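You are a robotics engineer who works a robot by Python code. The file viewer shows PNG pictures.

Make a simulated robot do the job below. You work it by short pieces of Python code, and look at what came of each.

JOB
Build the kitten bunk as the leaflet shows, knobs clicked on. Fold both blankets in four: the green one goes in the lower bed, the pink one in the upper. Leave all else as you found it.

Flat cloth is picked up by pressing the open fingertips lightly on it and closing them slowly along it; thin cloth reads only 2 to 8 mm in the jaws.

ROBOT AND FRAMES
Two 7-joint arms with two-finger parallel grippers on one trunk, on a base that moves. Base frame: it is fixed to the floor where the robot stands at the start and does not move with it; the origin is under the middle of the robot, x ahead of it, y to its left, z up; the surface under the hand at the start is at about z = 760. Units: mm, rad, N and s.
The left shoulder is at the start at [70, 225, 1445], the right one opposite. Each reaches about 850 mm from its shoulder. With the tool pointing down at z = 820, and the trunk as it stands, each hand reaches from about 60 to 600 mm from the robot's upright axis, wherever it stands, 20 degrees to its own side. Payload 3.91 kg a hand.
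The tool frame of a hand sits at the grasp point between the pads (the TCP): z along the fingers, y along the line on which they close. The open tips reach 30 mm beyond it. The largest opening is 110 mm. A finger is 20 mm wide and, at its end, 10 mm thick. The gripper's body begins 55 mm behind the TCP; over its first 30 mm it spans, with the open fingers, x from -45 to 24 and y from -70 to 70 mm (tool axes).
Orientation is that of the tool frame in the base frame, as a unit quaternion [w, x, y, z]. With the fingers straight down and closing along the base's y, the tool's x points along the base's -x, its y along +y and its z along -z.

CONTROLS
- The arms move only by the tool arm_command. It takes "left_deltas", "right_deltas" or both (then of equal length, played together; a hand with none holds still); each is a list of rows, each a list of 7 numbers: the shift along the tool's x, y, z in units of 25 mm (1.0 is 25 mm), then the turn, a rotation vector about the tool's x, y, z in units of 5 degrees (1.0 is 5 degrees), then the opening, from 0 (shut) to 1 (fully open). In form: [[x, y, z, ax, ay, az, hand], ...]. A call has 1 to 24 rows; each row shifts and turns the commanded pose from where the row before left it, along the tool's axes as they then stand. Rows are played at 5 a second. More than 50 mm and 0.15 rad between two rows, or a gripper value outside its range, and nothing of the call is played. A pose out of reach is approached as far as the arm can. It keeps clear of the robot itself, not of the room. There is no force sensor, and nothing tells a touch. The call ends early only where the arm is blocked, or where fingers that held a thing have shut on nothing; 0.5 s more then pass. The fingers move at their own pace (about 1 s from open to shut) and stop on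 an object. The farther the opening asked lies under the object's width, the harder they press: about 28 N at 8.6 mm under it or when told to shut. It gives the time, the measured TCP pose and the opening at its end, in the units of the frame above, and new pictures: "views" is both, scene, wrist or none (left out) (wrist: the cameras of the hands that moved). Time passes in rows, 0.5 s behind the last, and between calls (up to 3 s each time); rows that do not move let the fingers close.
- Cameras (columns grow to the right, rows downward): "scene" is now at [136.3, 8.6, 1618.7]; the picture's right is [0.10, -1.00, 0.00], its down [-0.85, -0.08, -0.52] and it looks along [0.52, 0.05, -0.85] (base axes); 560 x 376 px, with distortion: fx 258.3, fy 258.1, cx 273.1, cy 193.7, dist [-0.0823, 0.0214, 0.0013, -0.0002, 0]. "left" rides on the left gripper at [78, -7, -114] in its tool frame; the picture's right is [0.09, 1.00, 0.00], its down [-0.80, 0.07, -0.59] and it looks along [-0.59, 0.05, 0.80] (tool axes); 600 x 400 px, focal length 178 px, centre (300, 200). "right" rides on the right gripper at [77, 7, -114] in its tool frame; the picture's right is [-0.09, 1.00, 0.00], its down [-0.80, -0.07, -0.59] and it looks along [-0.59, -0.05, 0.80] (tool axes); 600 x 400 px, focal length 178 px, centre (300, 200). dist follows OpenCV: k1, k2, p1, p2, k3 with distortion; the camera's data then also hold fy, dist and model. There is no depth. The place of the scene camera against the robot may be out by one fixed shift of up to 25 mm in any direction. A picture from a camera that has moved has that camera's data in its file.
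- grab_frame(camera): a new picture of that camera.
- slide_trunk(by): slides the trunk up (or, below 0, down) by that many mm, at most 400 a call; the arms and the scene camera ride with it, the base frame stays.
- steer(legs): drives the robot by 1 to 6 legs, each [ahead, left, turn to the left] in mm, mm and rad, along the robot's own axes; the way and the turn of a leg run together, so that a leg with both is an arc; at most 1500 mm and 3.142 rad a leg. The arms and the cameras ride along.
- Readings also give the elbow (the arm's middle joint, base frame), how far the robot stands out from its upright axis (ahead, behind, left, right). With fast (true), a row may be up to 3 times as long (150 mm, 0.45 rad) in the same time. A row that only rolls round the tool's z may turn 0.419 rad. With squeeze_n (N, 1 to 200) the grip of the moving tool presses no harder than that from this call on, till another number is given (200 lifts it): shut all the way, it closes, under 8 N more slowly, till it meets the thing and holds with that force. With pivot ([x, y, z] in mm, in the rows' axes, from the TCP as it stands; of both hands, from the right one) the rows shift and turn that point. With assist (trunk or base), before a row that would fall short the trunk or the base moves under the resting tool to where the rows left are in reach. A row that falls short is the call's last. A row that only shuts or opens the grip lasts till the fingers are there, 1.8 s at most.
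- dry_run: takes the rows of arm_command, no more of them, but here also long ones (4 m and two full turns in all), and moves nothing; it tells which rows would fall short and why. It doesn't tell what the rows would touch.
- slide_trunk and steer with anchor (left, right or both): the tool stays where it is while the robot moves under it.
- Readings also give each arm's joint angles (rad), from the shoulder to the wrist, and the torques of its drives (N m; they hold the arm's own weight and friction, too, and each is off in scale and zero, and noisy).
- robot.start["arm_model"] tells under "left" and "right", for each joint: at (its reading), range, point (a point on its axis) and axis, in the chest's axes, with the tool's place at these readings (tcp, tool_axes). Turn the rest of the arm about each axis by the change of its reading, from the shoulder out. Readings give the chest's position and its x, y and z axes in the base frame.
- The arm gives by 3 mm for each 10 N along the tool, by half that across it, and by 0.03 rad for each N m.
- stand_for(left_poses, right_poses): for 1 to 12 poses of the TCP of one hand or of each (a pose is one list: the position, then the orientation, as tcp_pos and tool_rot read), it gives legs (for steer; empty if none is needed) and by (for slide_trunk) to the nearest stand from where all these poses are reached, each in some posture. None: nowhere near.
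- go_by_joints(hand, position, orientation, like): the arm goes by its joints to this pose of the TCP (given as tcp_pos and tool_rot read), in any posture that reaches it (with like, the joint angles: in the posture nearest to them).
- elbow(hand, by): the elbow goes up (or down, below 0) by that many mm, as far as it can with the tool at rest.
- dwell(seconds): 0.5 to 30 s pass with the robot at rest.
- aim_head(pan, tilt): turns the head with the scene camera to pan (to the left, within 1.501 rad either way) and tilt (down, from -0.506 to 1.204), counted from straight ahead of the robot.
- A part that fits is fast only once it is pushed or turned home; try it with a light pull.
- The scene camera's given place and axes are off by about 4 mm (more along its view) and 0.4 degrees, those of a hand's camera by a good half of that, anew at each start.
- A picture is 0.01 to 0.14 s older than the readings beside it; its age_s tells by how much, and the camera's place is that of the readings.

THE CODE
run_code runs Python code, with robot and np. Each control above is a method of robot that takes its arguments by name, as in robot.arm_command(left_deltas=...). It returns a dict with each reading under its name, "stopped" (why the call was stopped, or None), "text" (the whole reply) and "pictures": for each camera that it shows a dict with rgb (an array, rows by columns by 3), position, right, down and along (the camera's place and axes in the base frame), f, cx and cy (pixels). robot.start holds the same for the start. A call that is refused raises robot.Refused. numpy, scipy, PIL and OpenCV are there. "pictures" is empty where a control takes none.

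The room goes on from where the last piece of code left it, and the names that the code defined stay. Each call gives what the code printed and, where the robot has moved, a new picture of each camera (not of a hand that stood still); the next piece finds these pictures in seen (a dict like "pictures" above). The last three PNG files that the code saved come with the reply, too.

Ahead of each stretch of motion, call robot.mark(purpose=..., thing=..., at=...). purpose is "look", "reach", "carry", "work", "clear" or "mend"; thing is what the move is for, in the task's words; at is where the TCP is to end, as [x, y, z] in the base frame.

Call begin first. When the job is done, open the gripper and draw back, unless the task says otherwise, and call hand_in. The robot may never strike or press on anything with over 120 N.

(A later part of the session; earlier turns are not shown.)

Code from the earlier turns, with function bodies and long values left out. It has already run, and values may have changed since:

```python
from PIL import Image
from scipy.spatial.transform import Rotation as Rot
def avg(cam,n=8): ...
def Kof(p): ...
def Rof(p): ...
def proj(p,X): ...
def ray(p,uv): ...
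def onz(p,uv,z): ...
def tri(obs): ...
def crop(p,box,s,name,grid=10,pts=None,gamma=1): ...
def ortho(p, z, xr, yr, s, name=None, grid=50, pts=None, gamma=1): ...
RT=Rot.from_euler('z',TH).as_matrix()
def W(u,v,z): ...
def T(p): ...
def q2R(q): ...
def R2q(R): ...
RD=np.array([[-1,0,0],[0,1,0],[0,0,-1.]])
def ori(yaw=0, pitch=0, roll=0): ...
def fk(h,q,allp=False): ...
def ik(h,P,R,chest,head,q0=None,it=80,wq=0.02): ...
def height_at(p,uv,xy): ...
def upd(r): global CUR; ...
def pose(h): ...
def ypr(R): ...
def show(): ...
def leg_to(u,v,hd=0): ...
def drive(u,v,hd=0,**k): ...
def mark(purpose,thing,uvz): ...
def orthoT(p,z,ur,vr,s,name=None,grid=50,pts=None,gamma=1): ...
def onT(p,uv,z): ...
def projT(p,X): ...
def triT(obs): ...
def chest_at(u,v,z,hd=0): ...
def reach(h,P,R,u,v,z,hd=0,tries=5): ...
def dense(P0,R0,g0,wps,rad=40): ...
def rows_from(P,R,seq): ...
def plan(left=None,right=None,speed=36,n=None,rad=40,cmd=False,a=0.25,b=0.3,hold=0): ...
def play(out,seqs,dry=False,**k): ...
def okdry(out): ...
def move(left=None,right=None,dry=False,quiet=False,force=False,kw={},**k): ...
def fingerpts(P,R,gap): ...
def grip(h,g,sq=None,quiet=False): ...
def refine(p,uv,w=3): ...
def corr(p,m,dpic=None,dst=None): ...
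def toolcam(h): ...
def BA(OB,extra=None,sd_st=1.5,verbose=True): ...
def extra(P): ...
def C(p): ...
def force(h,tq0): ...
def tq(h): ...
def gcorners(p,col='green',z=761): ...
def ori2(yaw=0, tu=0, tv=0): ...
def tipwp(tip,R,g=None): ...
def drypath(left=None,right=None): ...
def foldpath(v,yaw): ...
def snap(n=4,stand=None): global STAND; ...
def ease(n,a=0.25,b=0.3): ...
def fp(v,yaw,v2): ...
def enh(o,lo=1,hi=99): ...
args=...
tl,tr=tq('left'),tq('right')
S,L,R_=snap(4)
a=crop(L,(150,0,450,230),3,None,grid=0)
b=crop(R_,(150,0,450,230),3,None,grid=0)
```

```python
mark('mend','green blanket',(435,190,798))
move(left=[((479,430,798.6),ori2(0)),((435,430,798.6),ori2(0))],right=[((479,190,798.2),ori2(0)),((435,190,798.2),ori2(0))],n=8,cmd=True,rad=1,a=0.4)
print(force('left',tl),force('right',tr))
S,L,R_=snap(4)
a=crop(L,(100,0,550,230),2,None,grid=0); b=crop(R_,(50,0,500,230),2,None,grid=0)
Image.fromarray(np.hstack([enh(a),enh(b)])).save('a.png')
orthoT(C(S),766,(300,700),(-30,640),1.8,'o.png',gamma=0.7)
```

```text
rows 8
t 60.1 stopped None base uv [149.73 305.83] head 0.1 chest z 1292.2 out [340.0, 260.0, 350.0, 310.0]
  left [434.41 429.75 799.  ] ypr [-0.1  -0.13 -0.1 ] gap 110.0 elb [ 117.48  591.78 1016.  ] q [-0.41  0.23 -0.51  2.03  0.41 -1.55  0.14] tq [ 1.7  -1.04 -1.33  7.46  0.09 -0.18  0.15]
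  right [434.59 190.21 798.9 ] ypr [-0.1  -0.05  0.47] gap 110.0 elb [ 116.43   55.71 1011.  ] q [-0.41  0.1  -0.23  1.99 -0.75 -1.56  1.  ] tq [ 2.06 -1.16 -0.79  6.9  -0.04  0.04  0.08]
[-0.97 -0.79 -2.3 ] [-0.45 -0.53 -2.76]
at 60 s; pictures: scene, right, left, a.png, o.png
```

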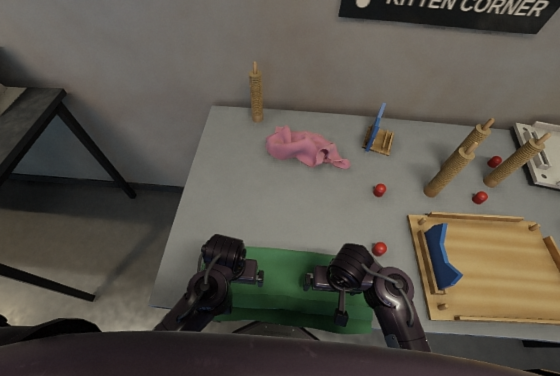

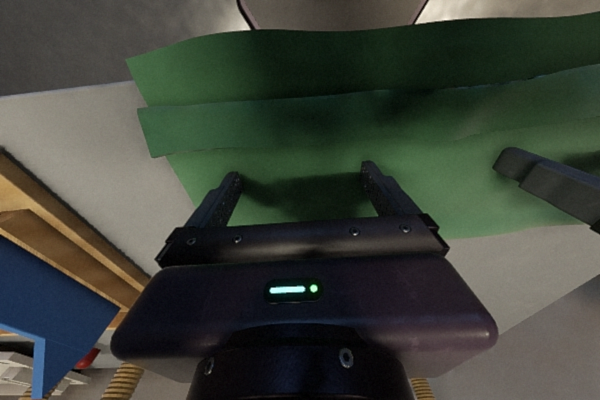

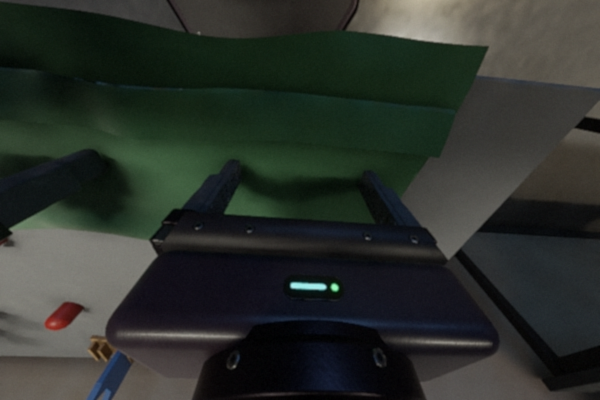

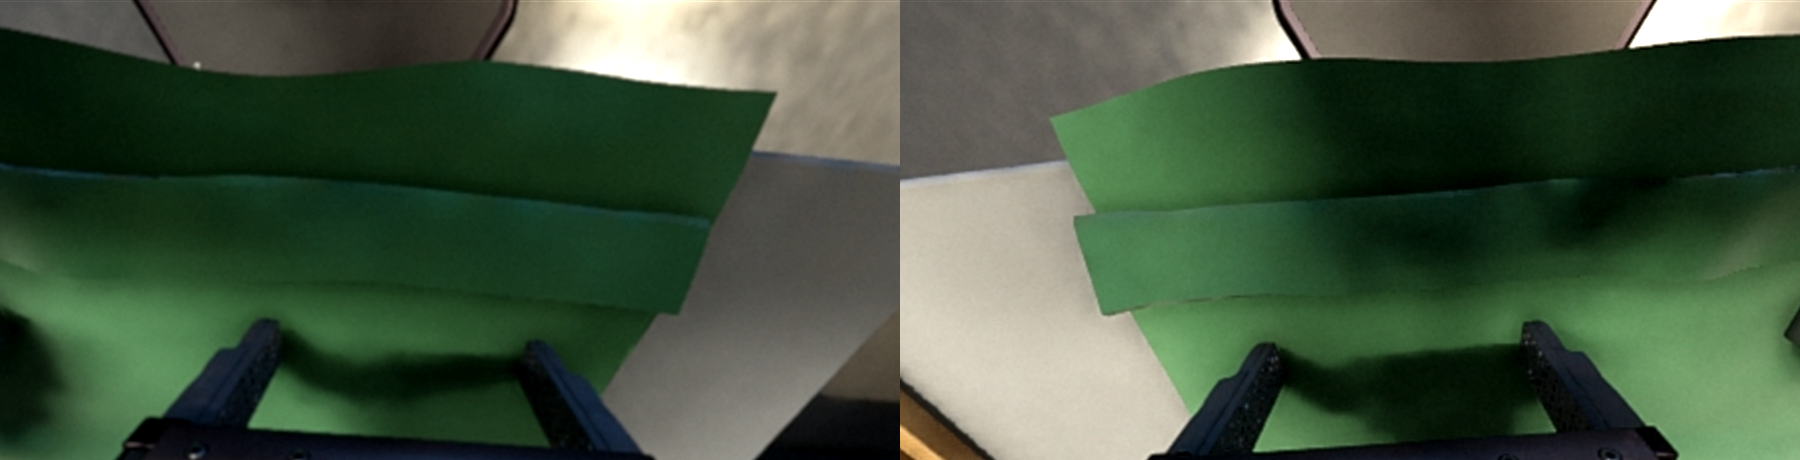

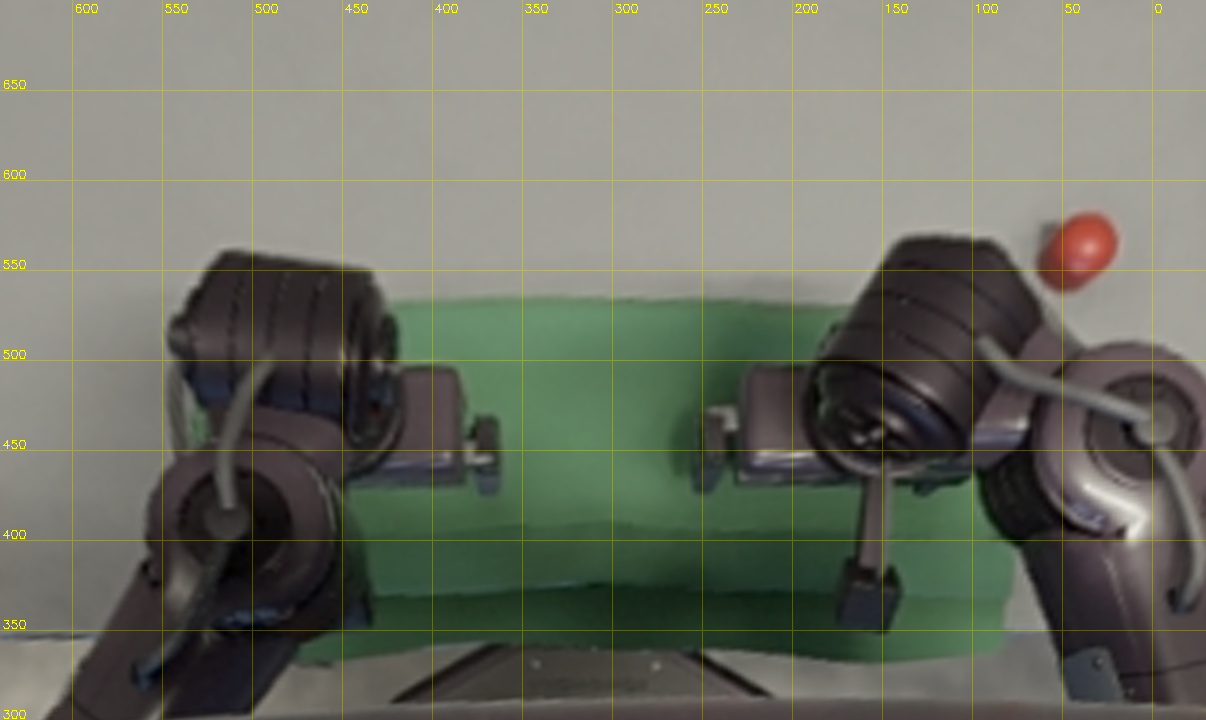

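```python
mark('mend','green blanket',(490,190,802))
move(left=[((540,432,798.6),ori2(0))],right=[((540,192,798.2),ori2(0))],n=9,cmd=True,quiet=True)
move(left=[((540,432,802.3),ori2(0)),((495,432,802.3),ori2(0))],right=[((540,192,802.0),ori2(0)),((495,192,802.0),ori2(0))],n=9,cmd=True,rad=1,a=0.6)
print(force('left',tl),force('right',tr))
S,L,R_=snap(4)
a=crop(L,(100,0,550,230),2,None,grid=0); b=crop(R_,(50,0,500,230),2,None,grid=0)
Image.fromarray(np.hstack([enh(a),enh(b)])).save('a.png')
orthoT(C(S),768,(300,700),(-30,640),1.8,'o.png',gamma=0.7)
```

```text
rows 9
t 64.4 stopped None base uv [149.73 305.83] head 0.1 chest z 1292.3 out [400.0, 260.0, 320.0, 280.0]
  left [494.84 431.95 802.7 ] ypr [-0.1  -0.13 -0.1 ] gap 110.0 elb [161.88 564.33 999.  ] q [-0.26  0.13 -0.43  1.9   0.36 -1.61  0.09] tq [ 4.29 -1.43 -0.82  8.17  0.08 -0.12  0.08]
  right [494.88 191.83 802.  ] ypr [-0.1  -0.07  0.36] gap 110.0 elb [166.21  86.87 996.  ] q [-0.24 -0.01 -0.16  1.85 -0.78 -1.62  0.93] tq [ 5.03 -2.64 -0.73  7.19 -0.03 -0.06 -0.02]
[-0.13 -0.31  0.79] [ 0.29 -0.95  0.01]
at 65 s; pictures: scene, right, left, a.png, o.png
```

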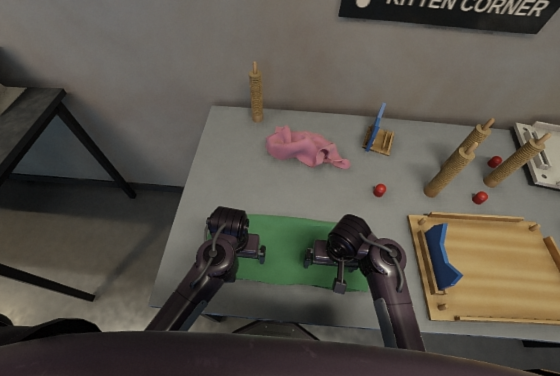

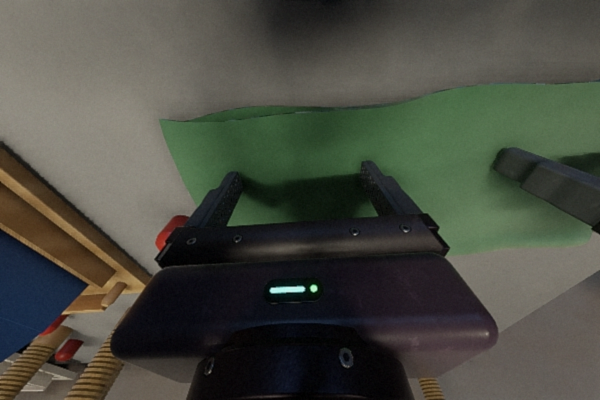

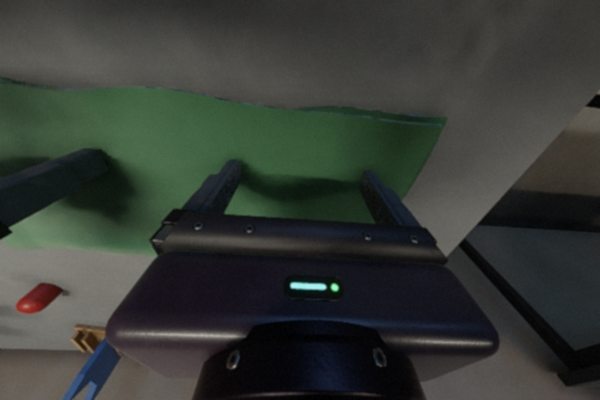

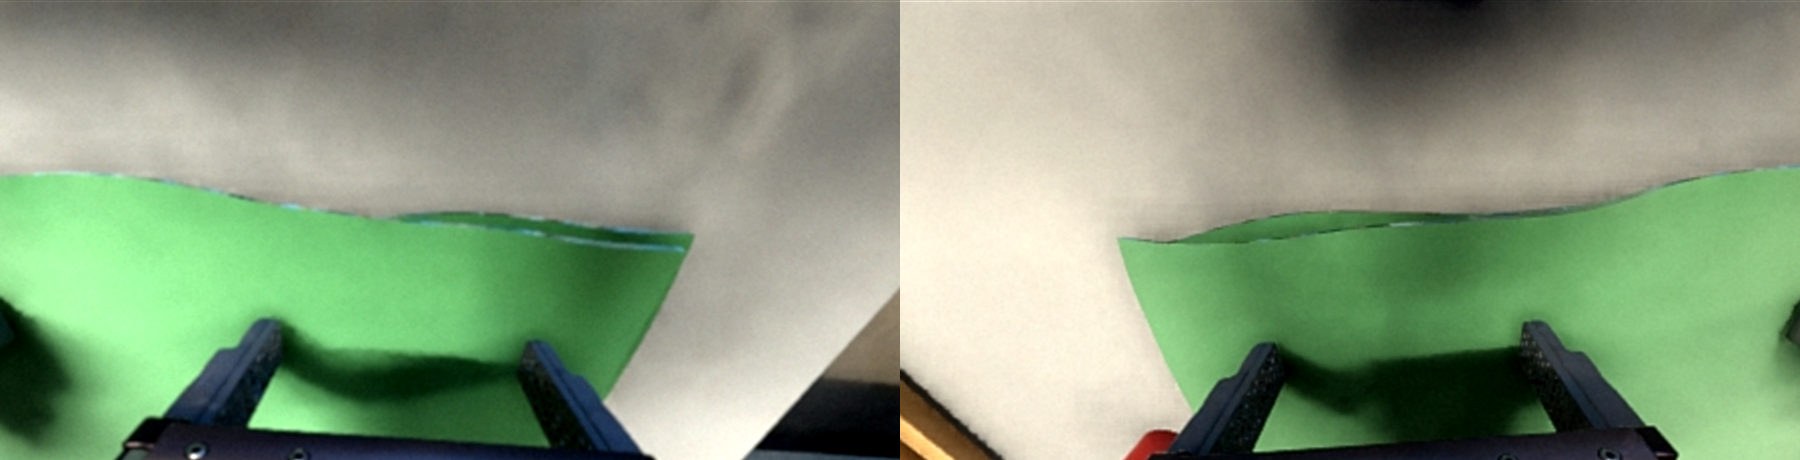

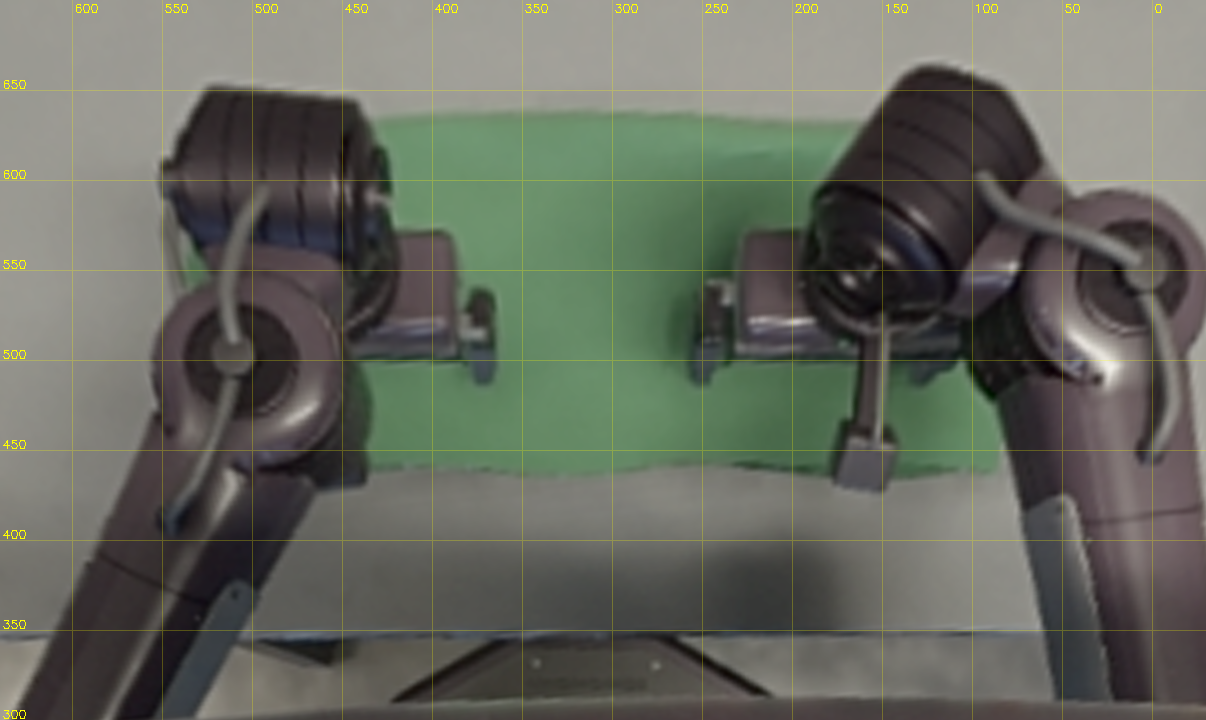

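```python
cl=onT(C(L),[(446,117),(443,124),(413,190)],766); cr=onT(C(R_),[(160,119),(183,180)],766); print(cl,cr)
g,X=gcorners(S,z=770)
def pair(c,z,ang,half,out,lean=0,yawL=0,g=None):
    # two fingertips about centre c, line turned by ang from +u; left hand at +half. out: outward tilt of bodies; lean: fingers lean about the line
    Rz=Rot.from_euler('z',np.radians(ang)).as_matrix(); res=[]
    for s,yw in((1,yawL),(-1,0)):
        tip=np.r_[c,z]+Rz@np.array([s*half,0,0])
        R=RT@Rz@Rot.from_euler('x',-np.radians(lean)).as_matrix()@Rot.from_euler('y',np.radians(s*out)).as_matrix()@Rot.from_euler('z',np.radians(yw)).as_matrix()@RD
        res.append(tipwp(tip,R,g))
    return res
for yawL in(0,-180):
  for out in(10,15):
    seq=[pair((537,311),800,0,74,out,0,yawL),pair((537,311),768,0,74,out,0,yawL),pair((537,311),870,0,74,out,0,yawL),pair((600,311),875,45,74,out,10,yawL),pair((660,311),875,90,74,out,20,yawL),pair((448,311),790,90,74,out,40,yawL)]
    l=[((600,430,850),ori2(yawL/2))]+[s[0] for s in seq]; r_=[((470,200,850),ori2(0))]+[s[1] for s in seq]
    print(yawL,out,drypath(l,r_))
```

```text
[[437.8  540.12 766.  ]
 [442.9  540.68 766.  ]
 [505.15 545.83 766.  ]] [[437.69  88.46 766.  ]
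 [491.36  80.21 766.  ]]
0 10 left hand would fall short: row 2, 3, 4, 5, 6, 7 (row 2: the arm would meet the robot's body; short by 39.0 mm and 0.052 rad; another posture of the arm reaches the last pose; with assist the robot looks for a place from which the rows are in reach)
right hand would fall short: row 5, 6, 7 (row 5: the arm would meet the robot's body; short by 19.0 mm and 0.157 rad; another posture of the arm reaches the last pose; with assist the robot looks for a place from which the rows are in reach)
0 15 left hand would fall short: row 2, 3, 4, 5, 6, 7 (row 2: the arm would meet the robot's body; short by 51.0 mm and 0.105 rad; another posture of the arm reaches the last pose; with assist the robot looks for a place from which the rows are in reach)
-180 10 left hand would fall short: row 2, 3, 4, 6, 7 (row 2: the arm would meet the robot's body; short by 37.0 mm and 0.489 rad; another posture of the arm reaches the last pose; with assist the robot looks for a place from which the rows are in reach)
right hand would fall short: row 5, 6, 7 (row 5: the arm would meet the robot's body; short by 19.0 mm and 0.157 rad; another posture of the arm reaches the last pose; with assist the robot looks for a place from which the rows are in reach)
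-180 15 left hand would fall short: row 2, 3, 4 (row 2: the arm would meet the robot's body; short by 33.0 mm and 0.436 rad; another posture of the arm reaches the last pose; with assist the robot looks for a place from which the rows are in reach)
at 65 s; pictures: scene
```

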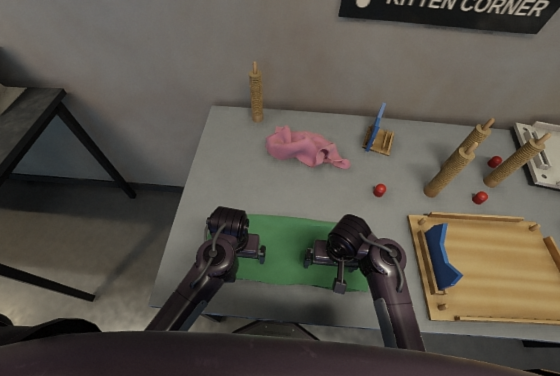

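```python
def pair(c,z,ang,half,outs,lean=0,yawL=0,g=None):
    Rz=Rot.from_euler('z',np.radians(ang)).as_matrix(); res=[]
    for s,yw,out in((1,yawL,outs[0]),(-1,0,outs[1])):
        tip=np.r_[c,z]+Rz@np.array([s*half,0,0])
        R=RT@Rz@Rot.from_euler('x',-np.radians(lean)).as_matrix()@Rot.from_euler('y',np.radians(s*out)).as_matrix()@Rot.from_euler('z',np.radians(yw)).as_matrix()@RD
        res.append(tipwp(tip,R,g))
    return res
def shift(w,d): return [(np.array(x[0],float)+d,)+tuple(x[1:]) for x in w]
for yawL in(0,-180):
  for out in((10,15),(0,28),(5,22)):
    seq=[pair((537,311),800,0,74,out,0,yawL),pair((537,311),768,0,74,out,0,yawL),pair((537,311),870,0,74,out,0,yawL),pair((560,311),960,30,74,out,10,yawL),pair((610,311),1025,60,74,(12,15),20,yawL),pair((680,311),1025,90,74,(15,15),30,yawL),pair((600,311),920,90,74,(15,15),35,yawL),pair((448,311),790,90,74,(15,15),40,yawL)]
    l=[((495,432,802),ori2(0)),((600,430,850),ori2(yawL/2))]+[s[0] for s in seq]; r_=[((495,192,802),ori2(0)),((470,200,850),ori2(0))]+[s[1] for s in seq]
    print(yawL,out,drypath(shift(l,[0,0,-150]),shift(r_,[0,0,-150])))
```

```text
0 (10, 15) left hand would fall short: row 4, 6, 7, 8 (row 4: the arm would meet the robot's body; short by 20.0 mm and 0.0 rad; another posture of the arm reaches the last pose; with assist the robot looks for a place from which the rows are in reach)
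0 (0, 28) left hand would fall short: row 7, 8, 9 (row 7: the arm would meet the robot's body; short by 72.0 mm and 0.524 rad; another posture of the arm reaches the last pose; with assist the robot looks for a place from which the rows are in reach)
0 (5, 22) left hand would fall short: row 6, 7, 8 (row 6: the arm would meet the robot's body; short by 25.0 mm and 0.14 rad; another posture of the arm reaches the last pose; with assist the robot looks for a place from which the rows are in reach)
-180 (10, 15) left hand would fall short: row 4, 6, 7, 8 (row 4: the arm would meet the robot's body; short by 19.0 mm and 0.0 rad; another posture of the arm reaches the last pose; with assist the robot looks for a place from which the rows are in reach)
-180 (0, 28) every row is in reach
-180 (5, 22) every row is in reach
at 65 s; pictures: scene
```

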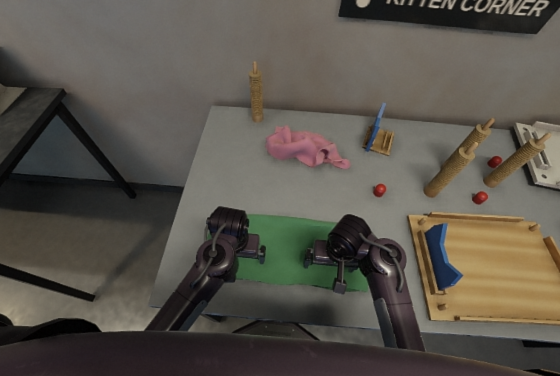

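```python
mark('reach','green blanket',(452,312,825))
r=upd(robot.slide_trunk(by=150,anchor='both')); show()
OUT=(5,22); Cc=(537,313)
a=pair(Cc,800,0,74,OUT,0,-180,0.55)
args=dict(left=[((520,432,835),ori2(-15),0.9),((600,410,850),ori2(-90),0.7),((612,330,845),ori2(-160,-4),0.55),a[0]],
          right=[((480,200,830),ori2(0,5),0.9),((460,230,840),ori2(0,12),0.7),((450,290,840),ori2(0,20),0.55),a[1]],a=0.08,b=0.1,n=22)
move(**args,dry=True)
```

```text
t 67.5 stopped None base uv [149.73 305.83] head 0.1 chest z 1442.4 out [400.0, 260.0, 280.0, 360.0]
  left [495.53 432.18 802.2 ] ypr [-0.1  -0.13 -0.1 ] gap 110.0 elb [ 178.93  512.12 1145.  ] q [-0.2  -0.05 -0.27  1.38  0.25 -1.18  0.02] tq [ 4.46 -2.79 -2.37  7.38  0.1  -0.13  0.11]
  right [495.02 192.   801.8 ] ypr [-0.1   0.04  0.34] gap 110.0 elb [ 228.06   16.42 1149.  ] q [-0.02  0.25 -0.56  1.33 -0.49 -1.13  1.02] tq [ 6.11 -1.03  1.48  6.74 -0.19 -0.04  0.07]
rows 23 every row is in reach
at 68 s; pictures: scene
```

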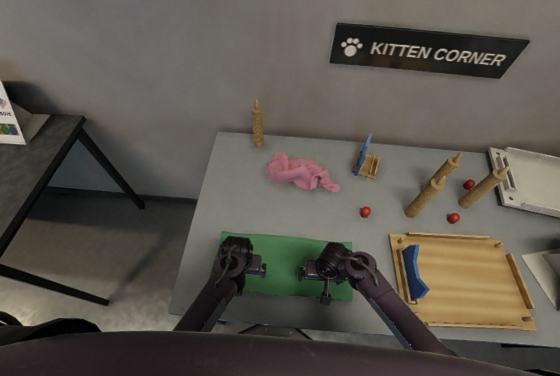

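```python
move(**args)
S,L,R_=snap(4)
a=orthoT(C(L),769,(400,680),(190,440),3,None,grid=25); b=orthoT(C(R_),769,(400,680),(190,440),3,None,grid=25)
Image.fromarray(enh(np.hstack([a,b]))).save('b.png')
orthoT(C(S),768,(300,700),(-30,640),1.8,'o.png',gamma=0.7)
```

```text
rows 23
t 73.0 stopped None base uv [149.73 305.83] head 0.1 chest z 1442.7 out [580.0, 260.0, 290.0, 370.0]
  left [613.42 313.24 830.5 ] ypr [-179.73    4.75    0.06] gap 60.2 elb [ 402.74  493.44 1207.  ] q [ 0.61 -0.08 -0.79  0.57 -0.83 -0.97 -1.71] tq [12.47 -3.67  1.83  6.02 -0.12 -0.09  0.15]
  right [452.21 312.11 828.3 ] ypr [-0.07 22.    0.14] gap 62.0 elb [ 267.21    7.98 1156.  ] q [ 0.16  0.31 -1.41  1.45  0.37 -1.07  1.08] tq [ 4.63 -2.9   1.58  6.79  0.38  0.22  0.03]
at 73 s; pictures: scene, right, left, b.png, o.png
```

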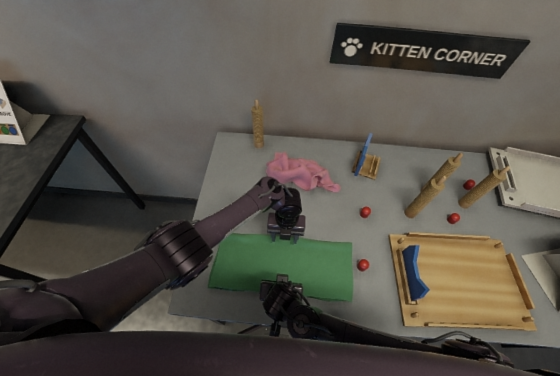

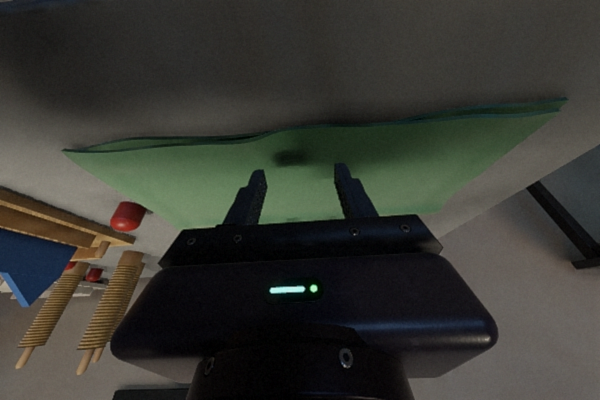

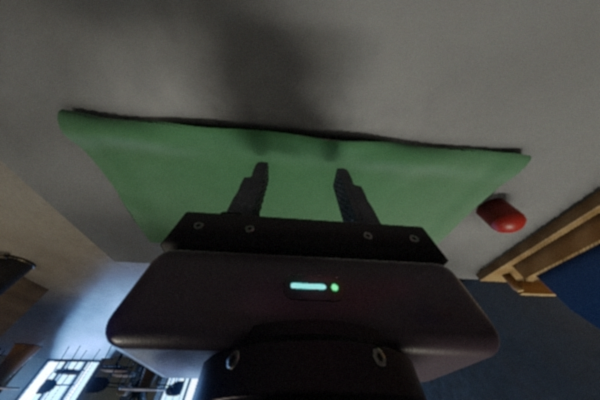

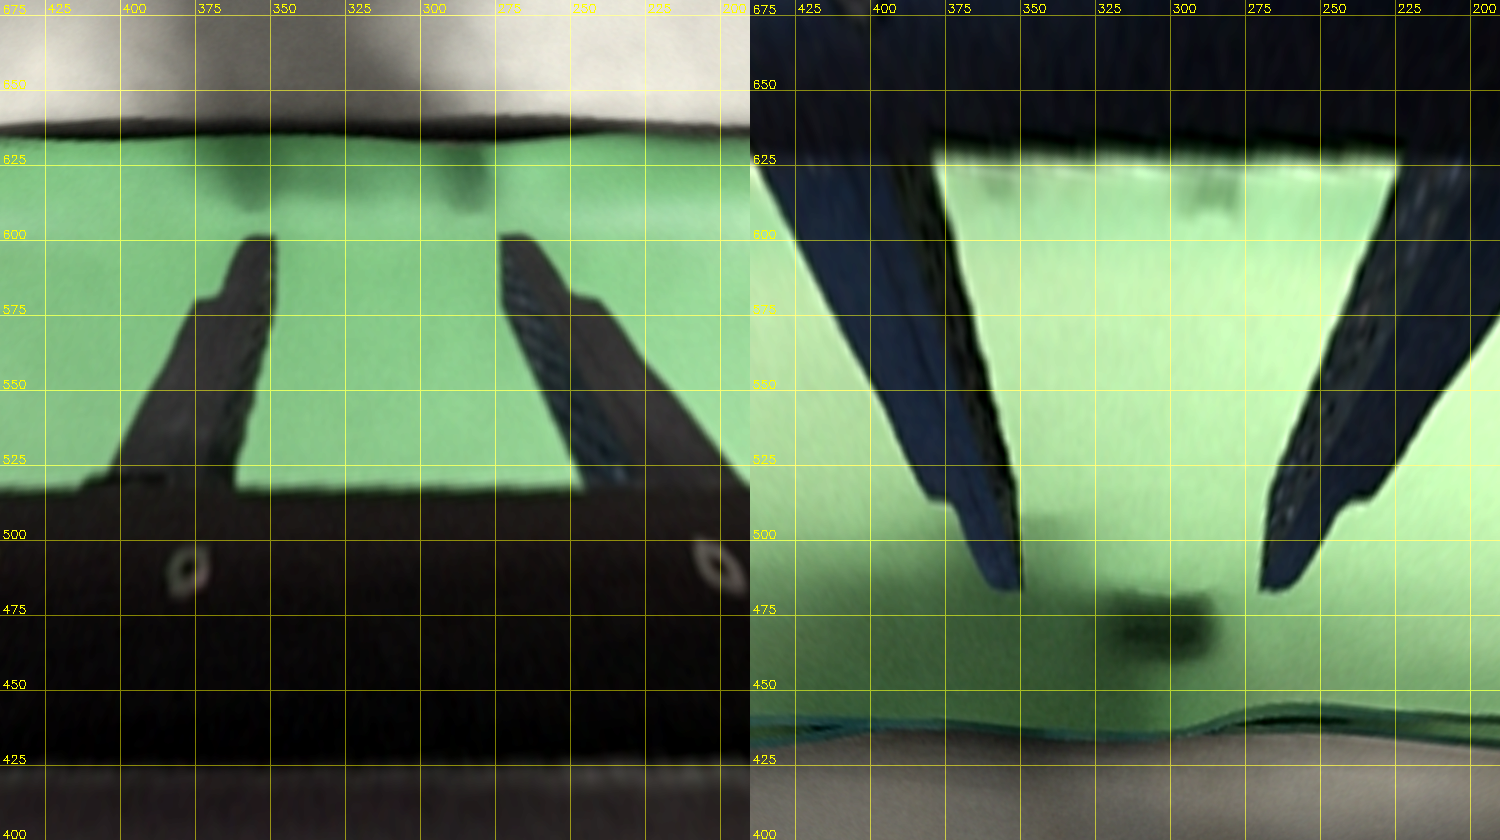

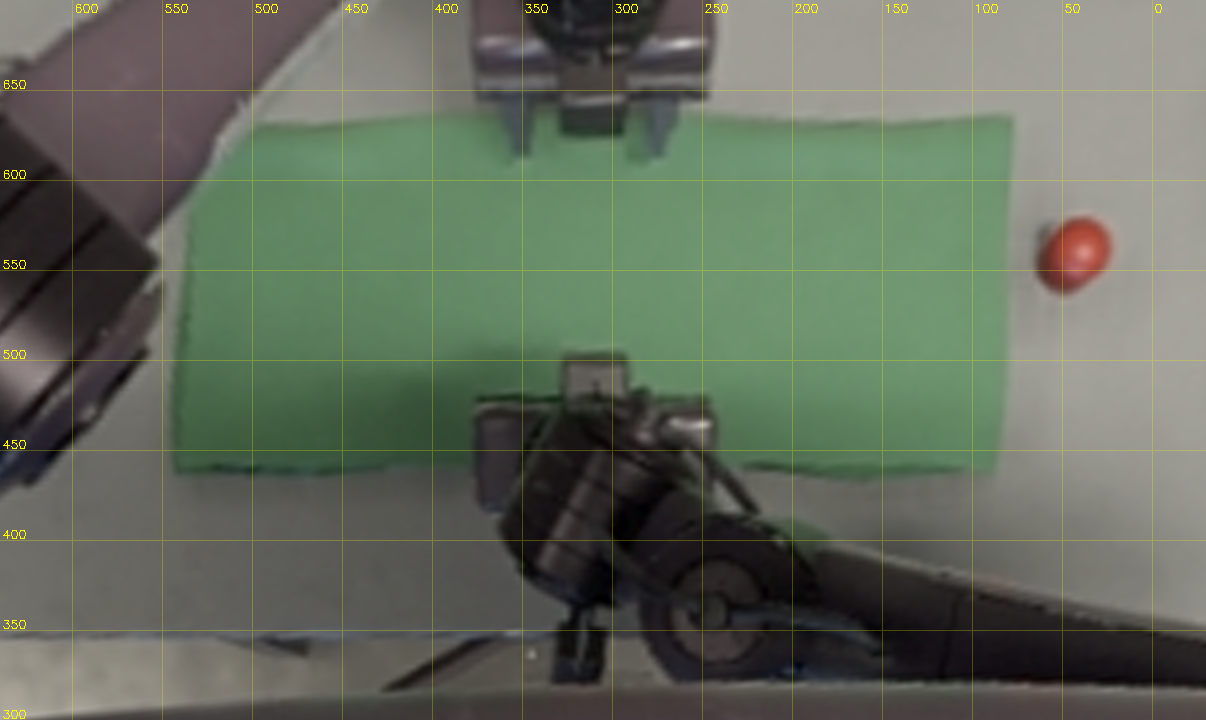

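```python
print(onT(C(R_),[(566,98),(559,110),(63,150)],765)); print(onT(C(L),[(58,113),(530,156)],770))
tl,tr=tq('left'),tq('right')
RL=a_=pair(Cc,800,0,74,OUT,0,-180)[0][1]; RR=pair(Cc,800,0,74,OUT,0,-180)[1][1]
mark('reach','green blanket',(454,315,796))
move(left=[tipwp((609,308,765.4),RL)],right=[tipwp((465,315,768.2),RR)],n=5)
print(force('left',tl),force('right',tr))
mark('work','green blanket',(454,315,796))
move(left=[(None,None,0.0)],right=[(None,None,0.0)],n=8,a=0,b=0,hold=2,cmd=True)
S,L,R_=snap(3)
a=crop(L,(200,90,400,230),4.5,None,gamma=0.7); b=crop(R_,(200,90,400,230),4.5,None,gamma=0.7)
Image.fromarray(np.hstack([a,b])).save('a.png')
```

```text
[[434.   533.6  765.  ]
 [444.98 540.2  765.  ]
 [438.1   88.36 765.  ]]
[[633.13 529.09 770.  ]
 [635.1   81.61 770.  ]]
rows 5
t 74.8 stopped None base uv [149.73 305.83] head 0.1 chest z 1443.1 out [580.0, 260.0, 290.0, 350.0]
  left [612.23 307.66 797.3 ] ypr [179.8    4.73  -0.04] gap 60.0 elb [ 411.75  453.74 1224.  ] q [ 0.67 -0.21 -0.73  0.25 -0.56 -0.88 -2.  ] tq [11.33 -4.25  0.01  4.89  0.06  0.11  0.07]
  right [453.17 316.09 797.6 ] ypr [ 0.03 22.05 -0.36] gap 59.8 elb [ 266.6    28.85 1151.  ] q [ 0.15  0.24 -1.4   1.29  0.35 -0.99  1.1 ] tq [ 4.16 -3.19  1.23  4.88  0.11  0.17  0.03]
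[ 0.73 -0.74 -5.32] [ 0.87  0.76 -5.77]
rows 10
t 78.9 stopped None base uv [149.73 305.83] head 0.1 chest z 1442.5 out [580.0, 260.0, 290.0, 350.0]
  left [612.69 306.29 797.4 ] ypr [179.8    5.2    0.02] gap 10.8 elb [ 413.87  450.07 1227.  ] q [ 0.68 -0.23 -0.72  0.22 -0.55 -0.87 -2.02] tq [11.27 -4.04 -0.24  4.44  0.13  0.04  0.09]
  right [453.56 315.99 797.7 ] ypr [-0.12 21.96 -0.2 ] gap 12.6 elb [ 270.21   26.85 1152.  ] q [ 0.17  0.25 -1.41  1.3   0.33 -0.99  1.13] tq [ 4.08 -3.1   0.98  5.2   0.2   0.19  0.05]
at 79 s; pictures: scene, right, left, a.png
```

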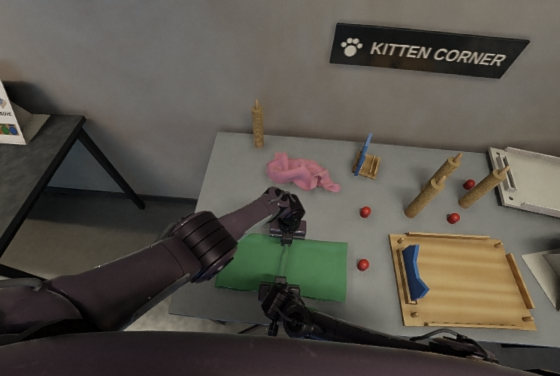

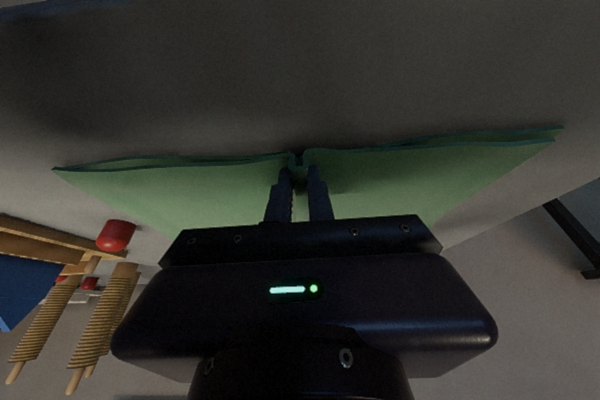

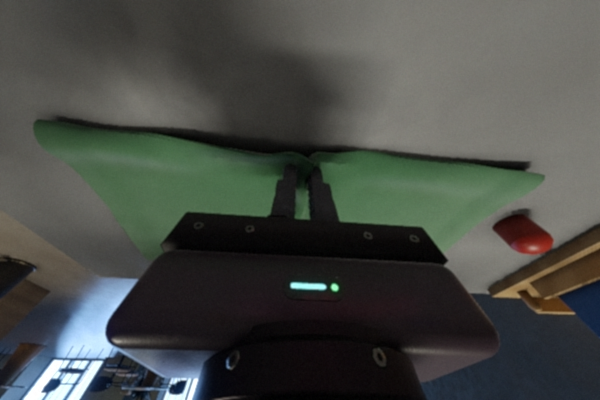

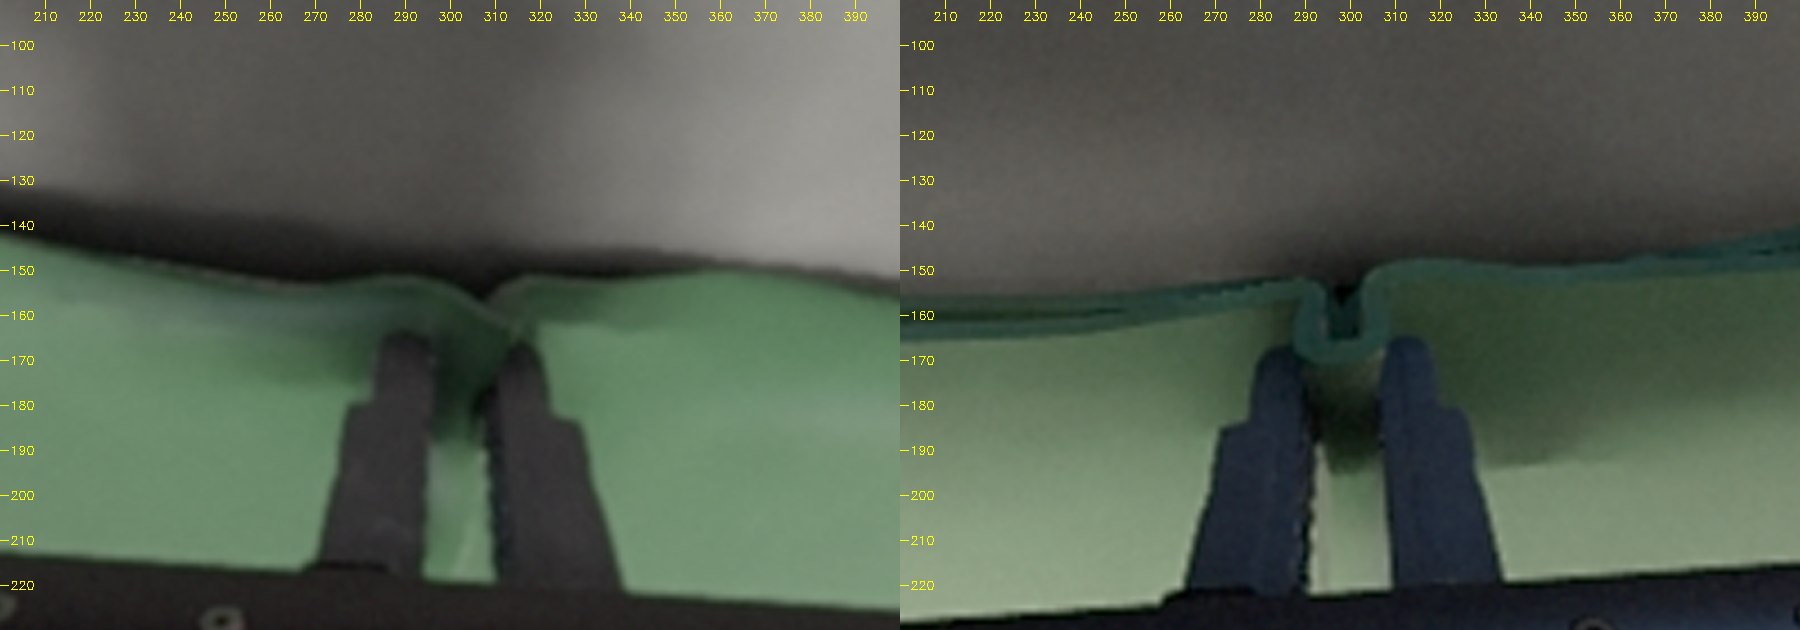

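```python
Hf=72
seq=[pair((537,311),860,-2,Hf,OUT,0,-180),pair((545,311),950,10,Hf,OUT,3,-180),pair((600,308),1020,50,Hf,(10,18),18,-180),pair((670,306),1035,90,Hf,(14,15),30,-180)]
mark('carry','green blanket',seq[-1][1][0])
args=dict(left=[s[0] for s in seq],right=[s[1] for s in seq],cmd=True,n=24,a=0.25,b=0.25)
move(**args)
S,L,R_=snap(3)
crop(S,(130,100,450,340),5,'s.png',gamma=0.8)
```

```text
Traceback (most recent call last):
  File "code44", line 6, in <module>
    move(**args)
    ~~~~^^^^^^^^
  File "code10", line 8, in move
    if not ok and not force: raise RuntimeError('dry run: '+txt)
                             ^^^^^^^^^^^^^^^^^^^^^^^^^^^^^^^^^^^
RuntimeError: dry run: left hand would fall short: row 8, 9, 10, 11, 12, 13, 14 (row 8: the arm would meet the robot's body; short by 16.0 mm and 0.052 rad; another posture of the arm reaches the last pose; with assist the robot looks for a place from which the rows are in reach)
at 79 s; pictures: scene
```

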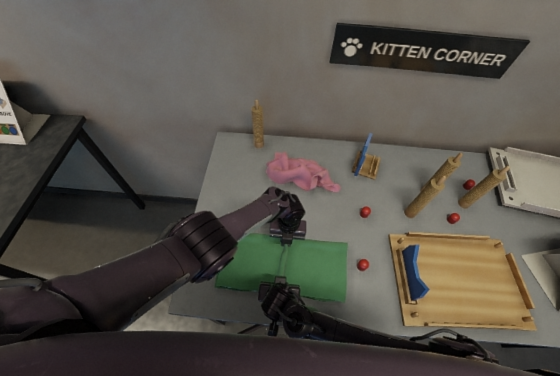

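```python
cands={
'A':[pair((537,311),850,0,Hf,OUT,3,-180),pair((545,311),930,20,Hf,(3,22),14,-180),pair((600,308),1015,55,Hf,(8,18),26,-180),pair((670,306),1035,90,Hf,(14,15),32,-180)],
'B':[pair((537,311),850,0,Hf,(0,24),0,-180),pair((545,311),940,15,Hf,(-3,26),8,-180),pair((600,308),1015,55,Hf,(6,20),25,-180),pair((670,306),1035,90,Hf,(14,15),32,-180)],
'C':[pair((537,311),840,5,Hf,(2,24),8,-180),pair((545,311),920,30,Hf,(2,24),20,-180),pair((600,308),1010,62,Hf,(8,20),30,-180),pair((670,306),1035,90,Hf,(14,15),35,-180)]}
for k,seq in cands.items():
    print(k); move(left=[s[0] for s in seq],right=[s[1] for s in seq],cmd=True,n=24,a=0.25,b=0.25,dry=True)
```

```text
A
rows 24 left hand would fall short: row 15 (row 15: the arm would meet the robot's body; short by 13.0 mm and 0.087 rad; another posture of the arm reaches the last pose; with assist the robot looks for a place from which the rows are in reach)
B
rows 24 left hand would fall short: row 13 (row 13: the arm would meet the robot's body; short by 10.0 mm and 0.087 rad; another posture of the arm reaches the last pose; with assist the robot looks for a place from which the rows are in reach)
C
rows 24 every row is in reach
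at 79 s; pictures: scene
```

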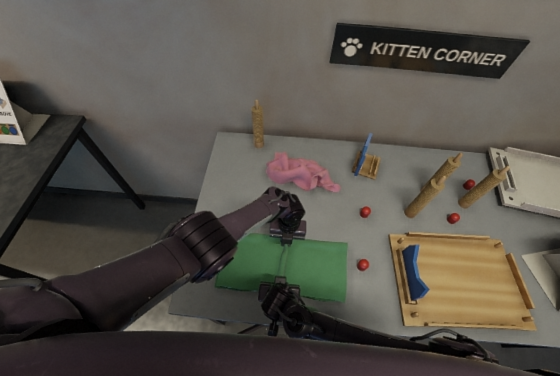

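```python
seq=cands['C']
mark('carry','green blanket',seq[-1][1][0])
move(left=[s[0] for s in seq],right=[s[1] for s in seq],cmd=True,n=24,a=0.25,b=0.25)
S,L,R_=snap(3)
crop(S,(130,100,450,340),5,'s.png',gamma=0.8)
```

```text
rows 24
t 84.2 stopped None base uv [149.73 305.83] head 0.1 chest z 1441.8 out [530.0, 260.0, 340.0, 490.0]
  left [ 653.37  384.93 1059.4 ] ypr [-98.47  11.44  35.93] gap 8.4 elb [ 228.13  579.67 1145.  ] q [-0.04  0.18 -0.3   1.93 -0.45 -1.13 -0.81] tq [ 7.58 -1.21  2.09  8.72  0.55  0.27  0.15]
  right [ 652.44  227.59 1058.7 ] ypr [ 98.68  12.04 -35.9 ] gap 8.6 elb [ 341.49 -101.01 1237.  ] q [ 0.49  0.7  -0.92  1.9  -0.69 -0.87  0.13] tq [11.87  2.71  6.16  5.17  0.85 -0.13 -0.05]
at 85 s; pictures: scene, right, left, s.png
```

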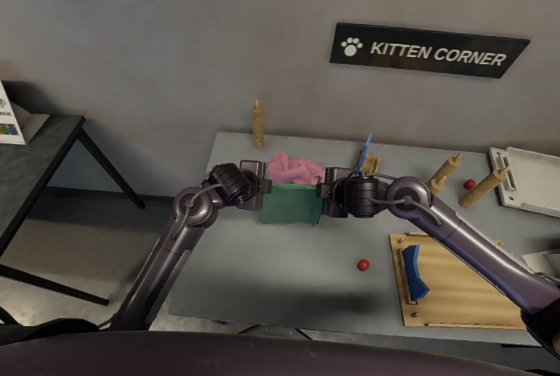

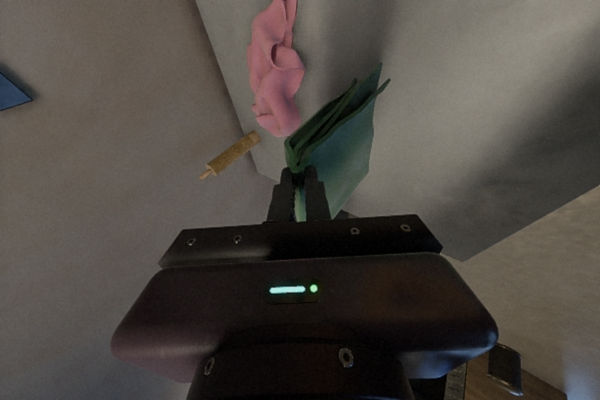

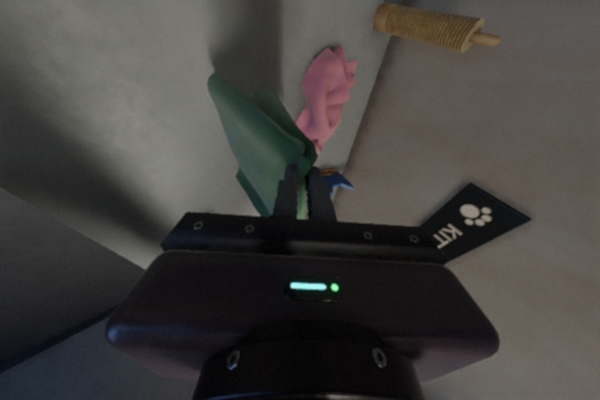

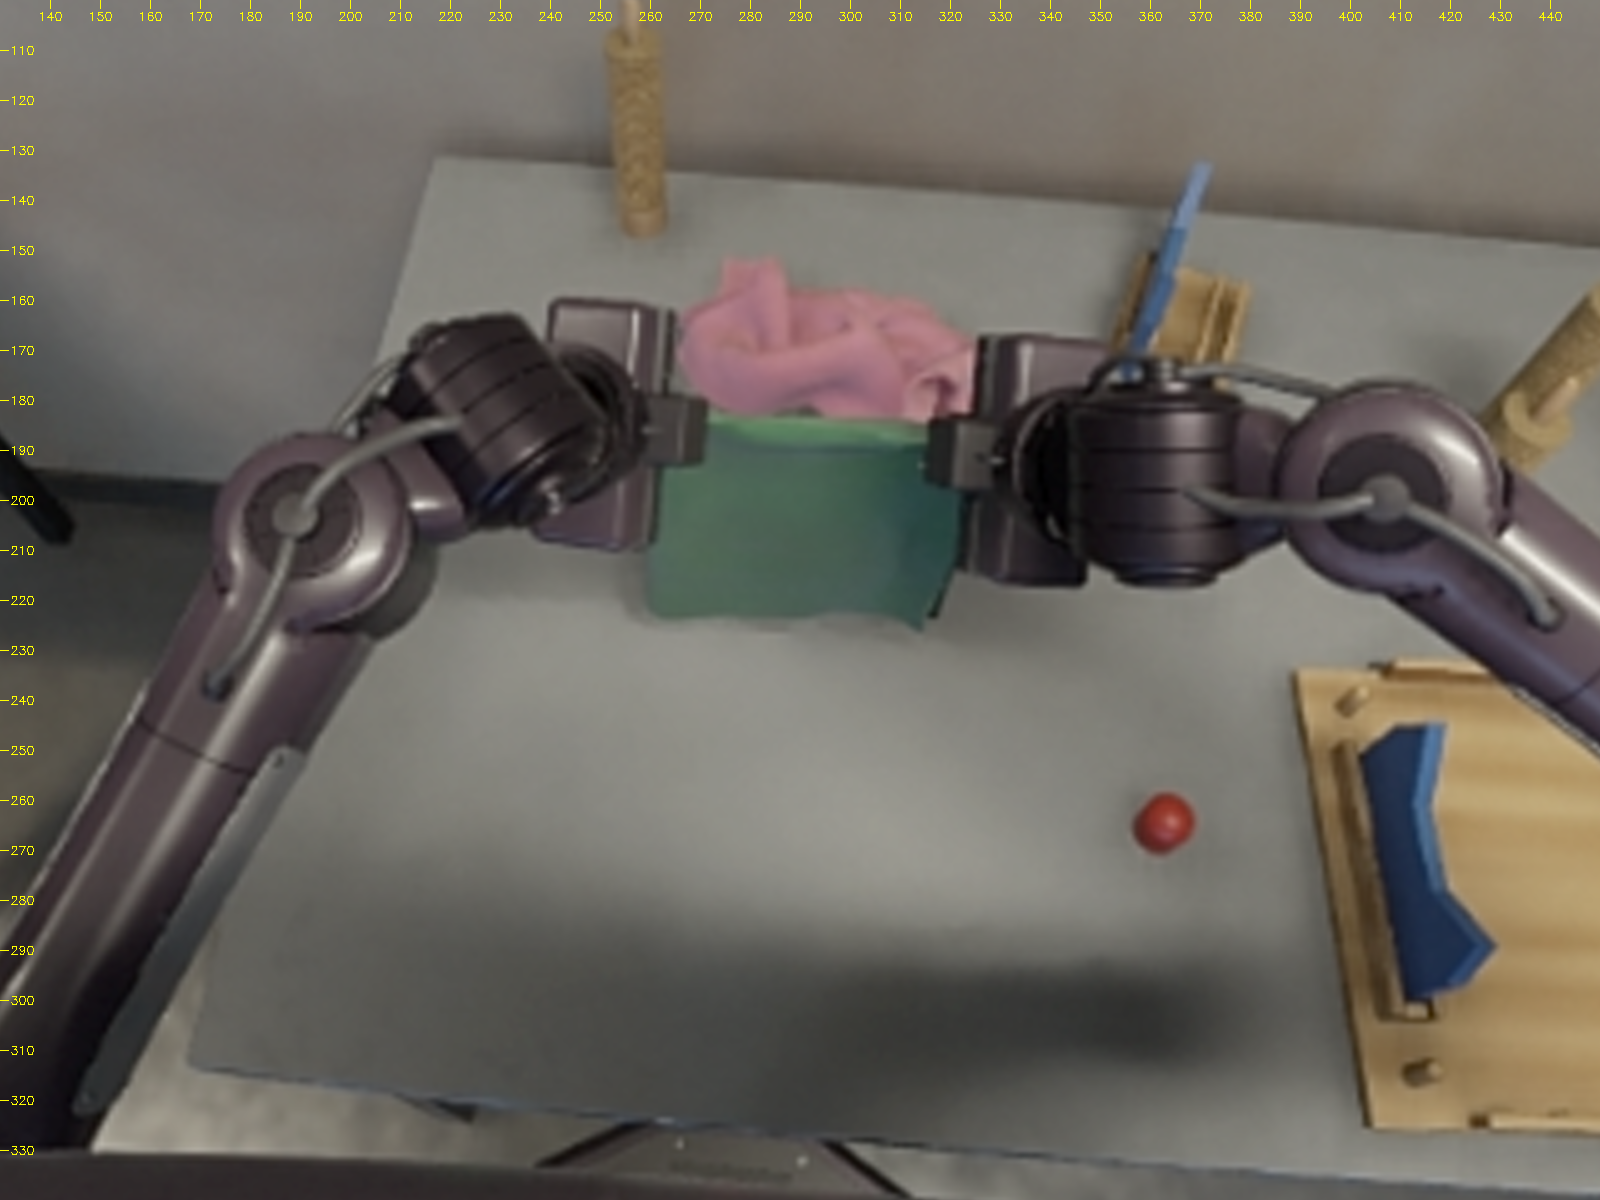

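```python
mark('carry','green blanket',(652,-375,1059))
drive(150,-296,0); STAND=4
S,L,R_=snap(4)
orthoT(C(S),772,(330,800),(-620,0),2,'o.png',gamma=0.8)
crop(S,(100,60,560,340),3.6,'s.png',gamma=0.8)
```

```text
t 88.9 stopped None base uv [ 146.24 -296.78] head -0.08 chest z 1441.8 out [530.0, 260.0, 340.0, 480.0]
  left [ 650.55 -217.13 1059.9 ] ypr [-98.47  11.44  35.93] gap 8.4 elb [ 225.41  -24.29 1145.  ] q [-0.04  0.18 -0.3   1.93 -0.46 -1.13 -0.81] tq [ 7.73 -0.79  1.32  8.4   0.67  0.26  0.15]
  right [ 650.42 -374.17 1058.9 ] ypr [ 98.74  12.01 -35.88] gap 8.6 elb [ 339.03 -704.   1237.  ] q [ 0.49  0.7  -0.92  1.9  -0.69 -0.87  0.14] tq [11.28  3.14  6.53  5.51  0.92  0.02 -0.04]
at 90 s; pictures: scene, right, left, o.png, s.png
```

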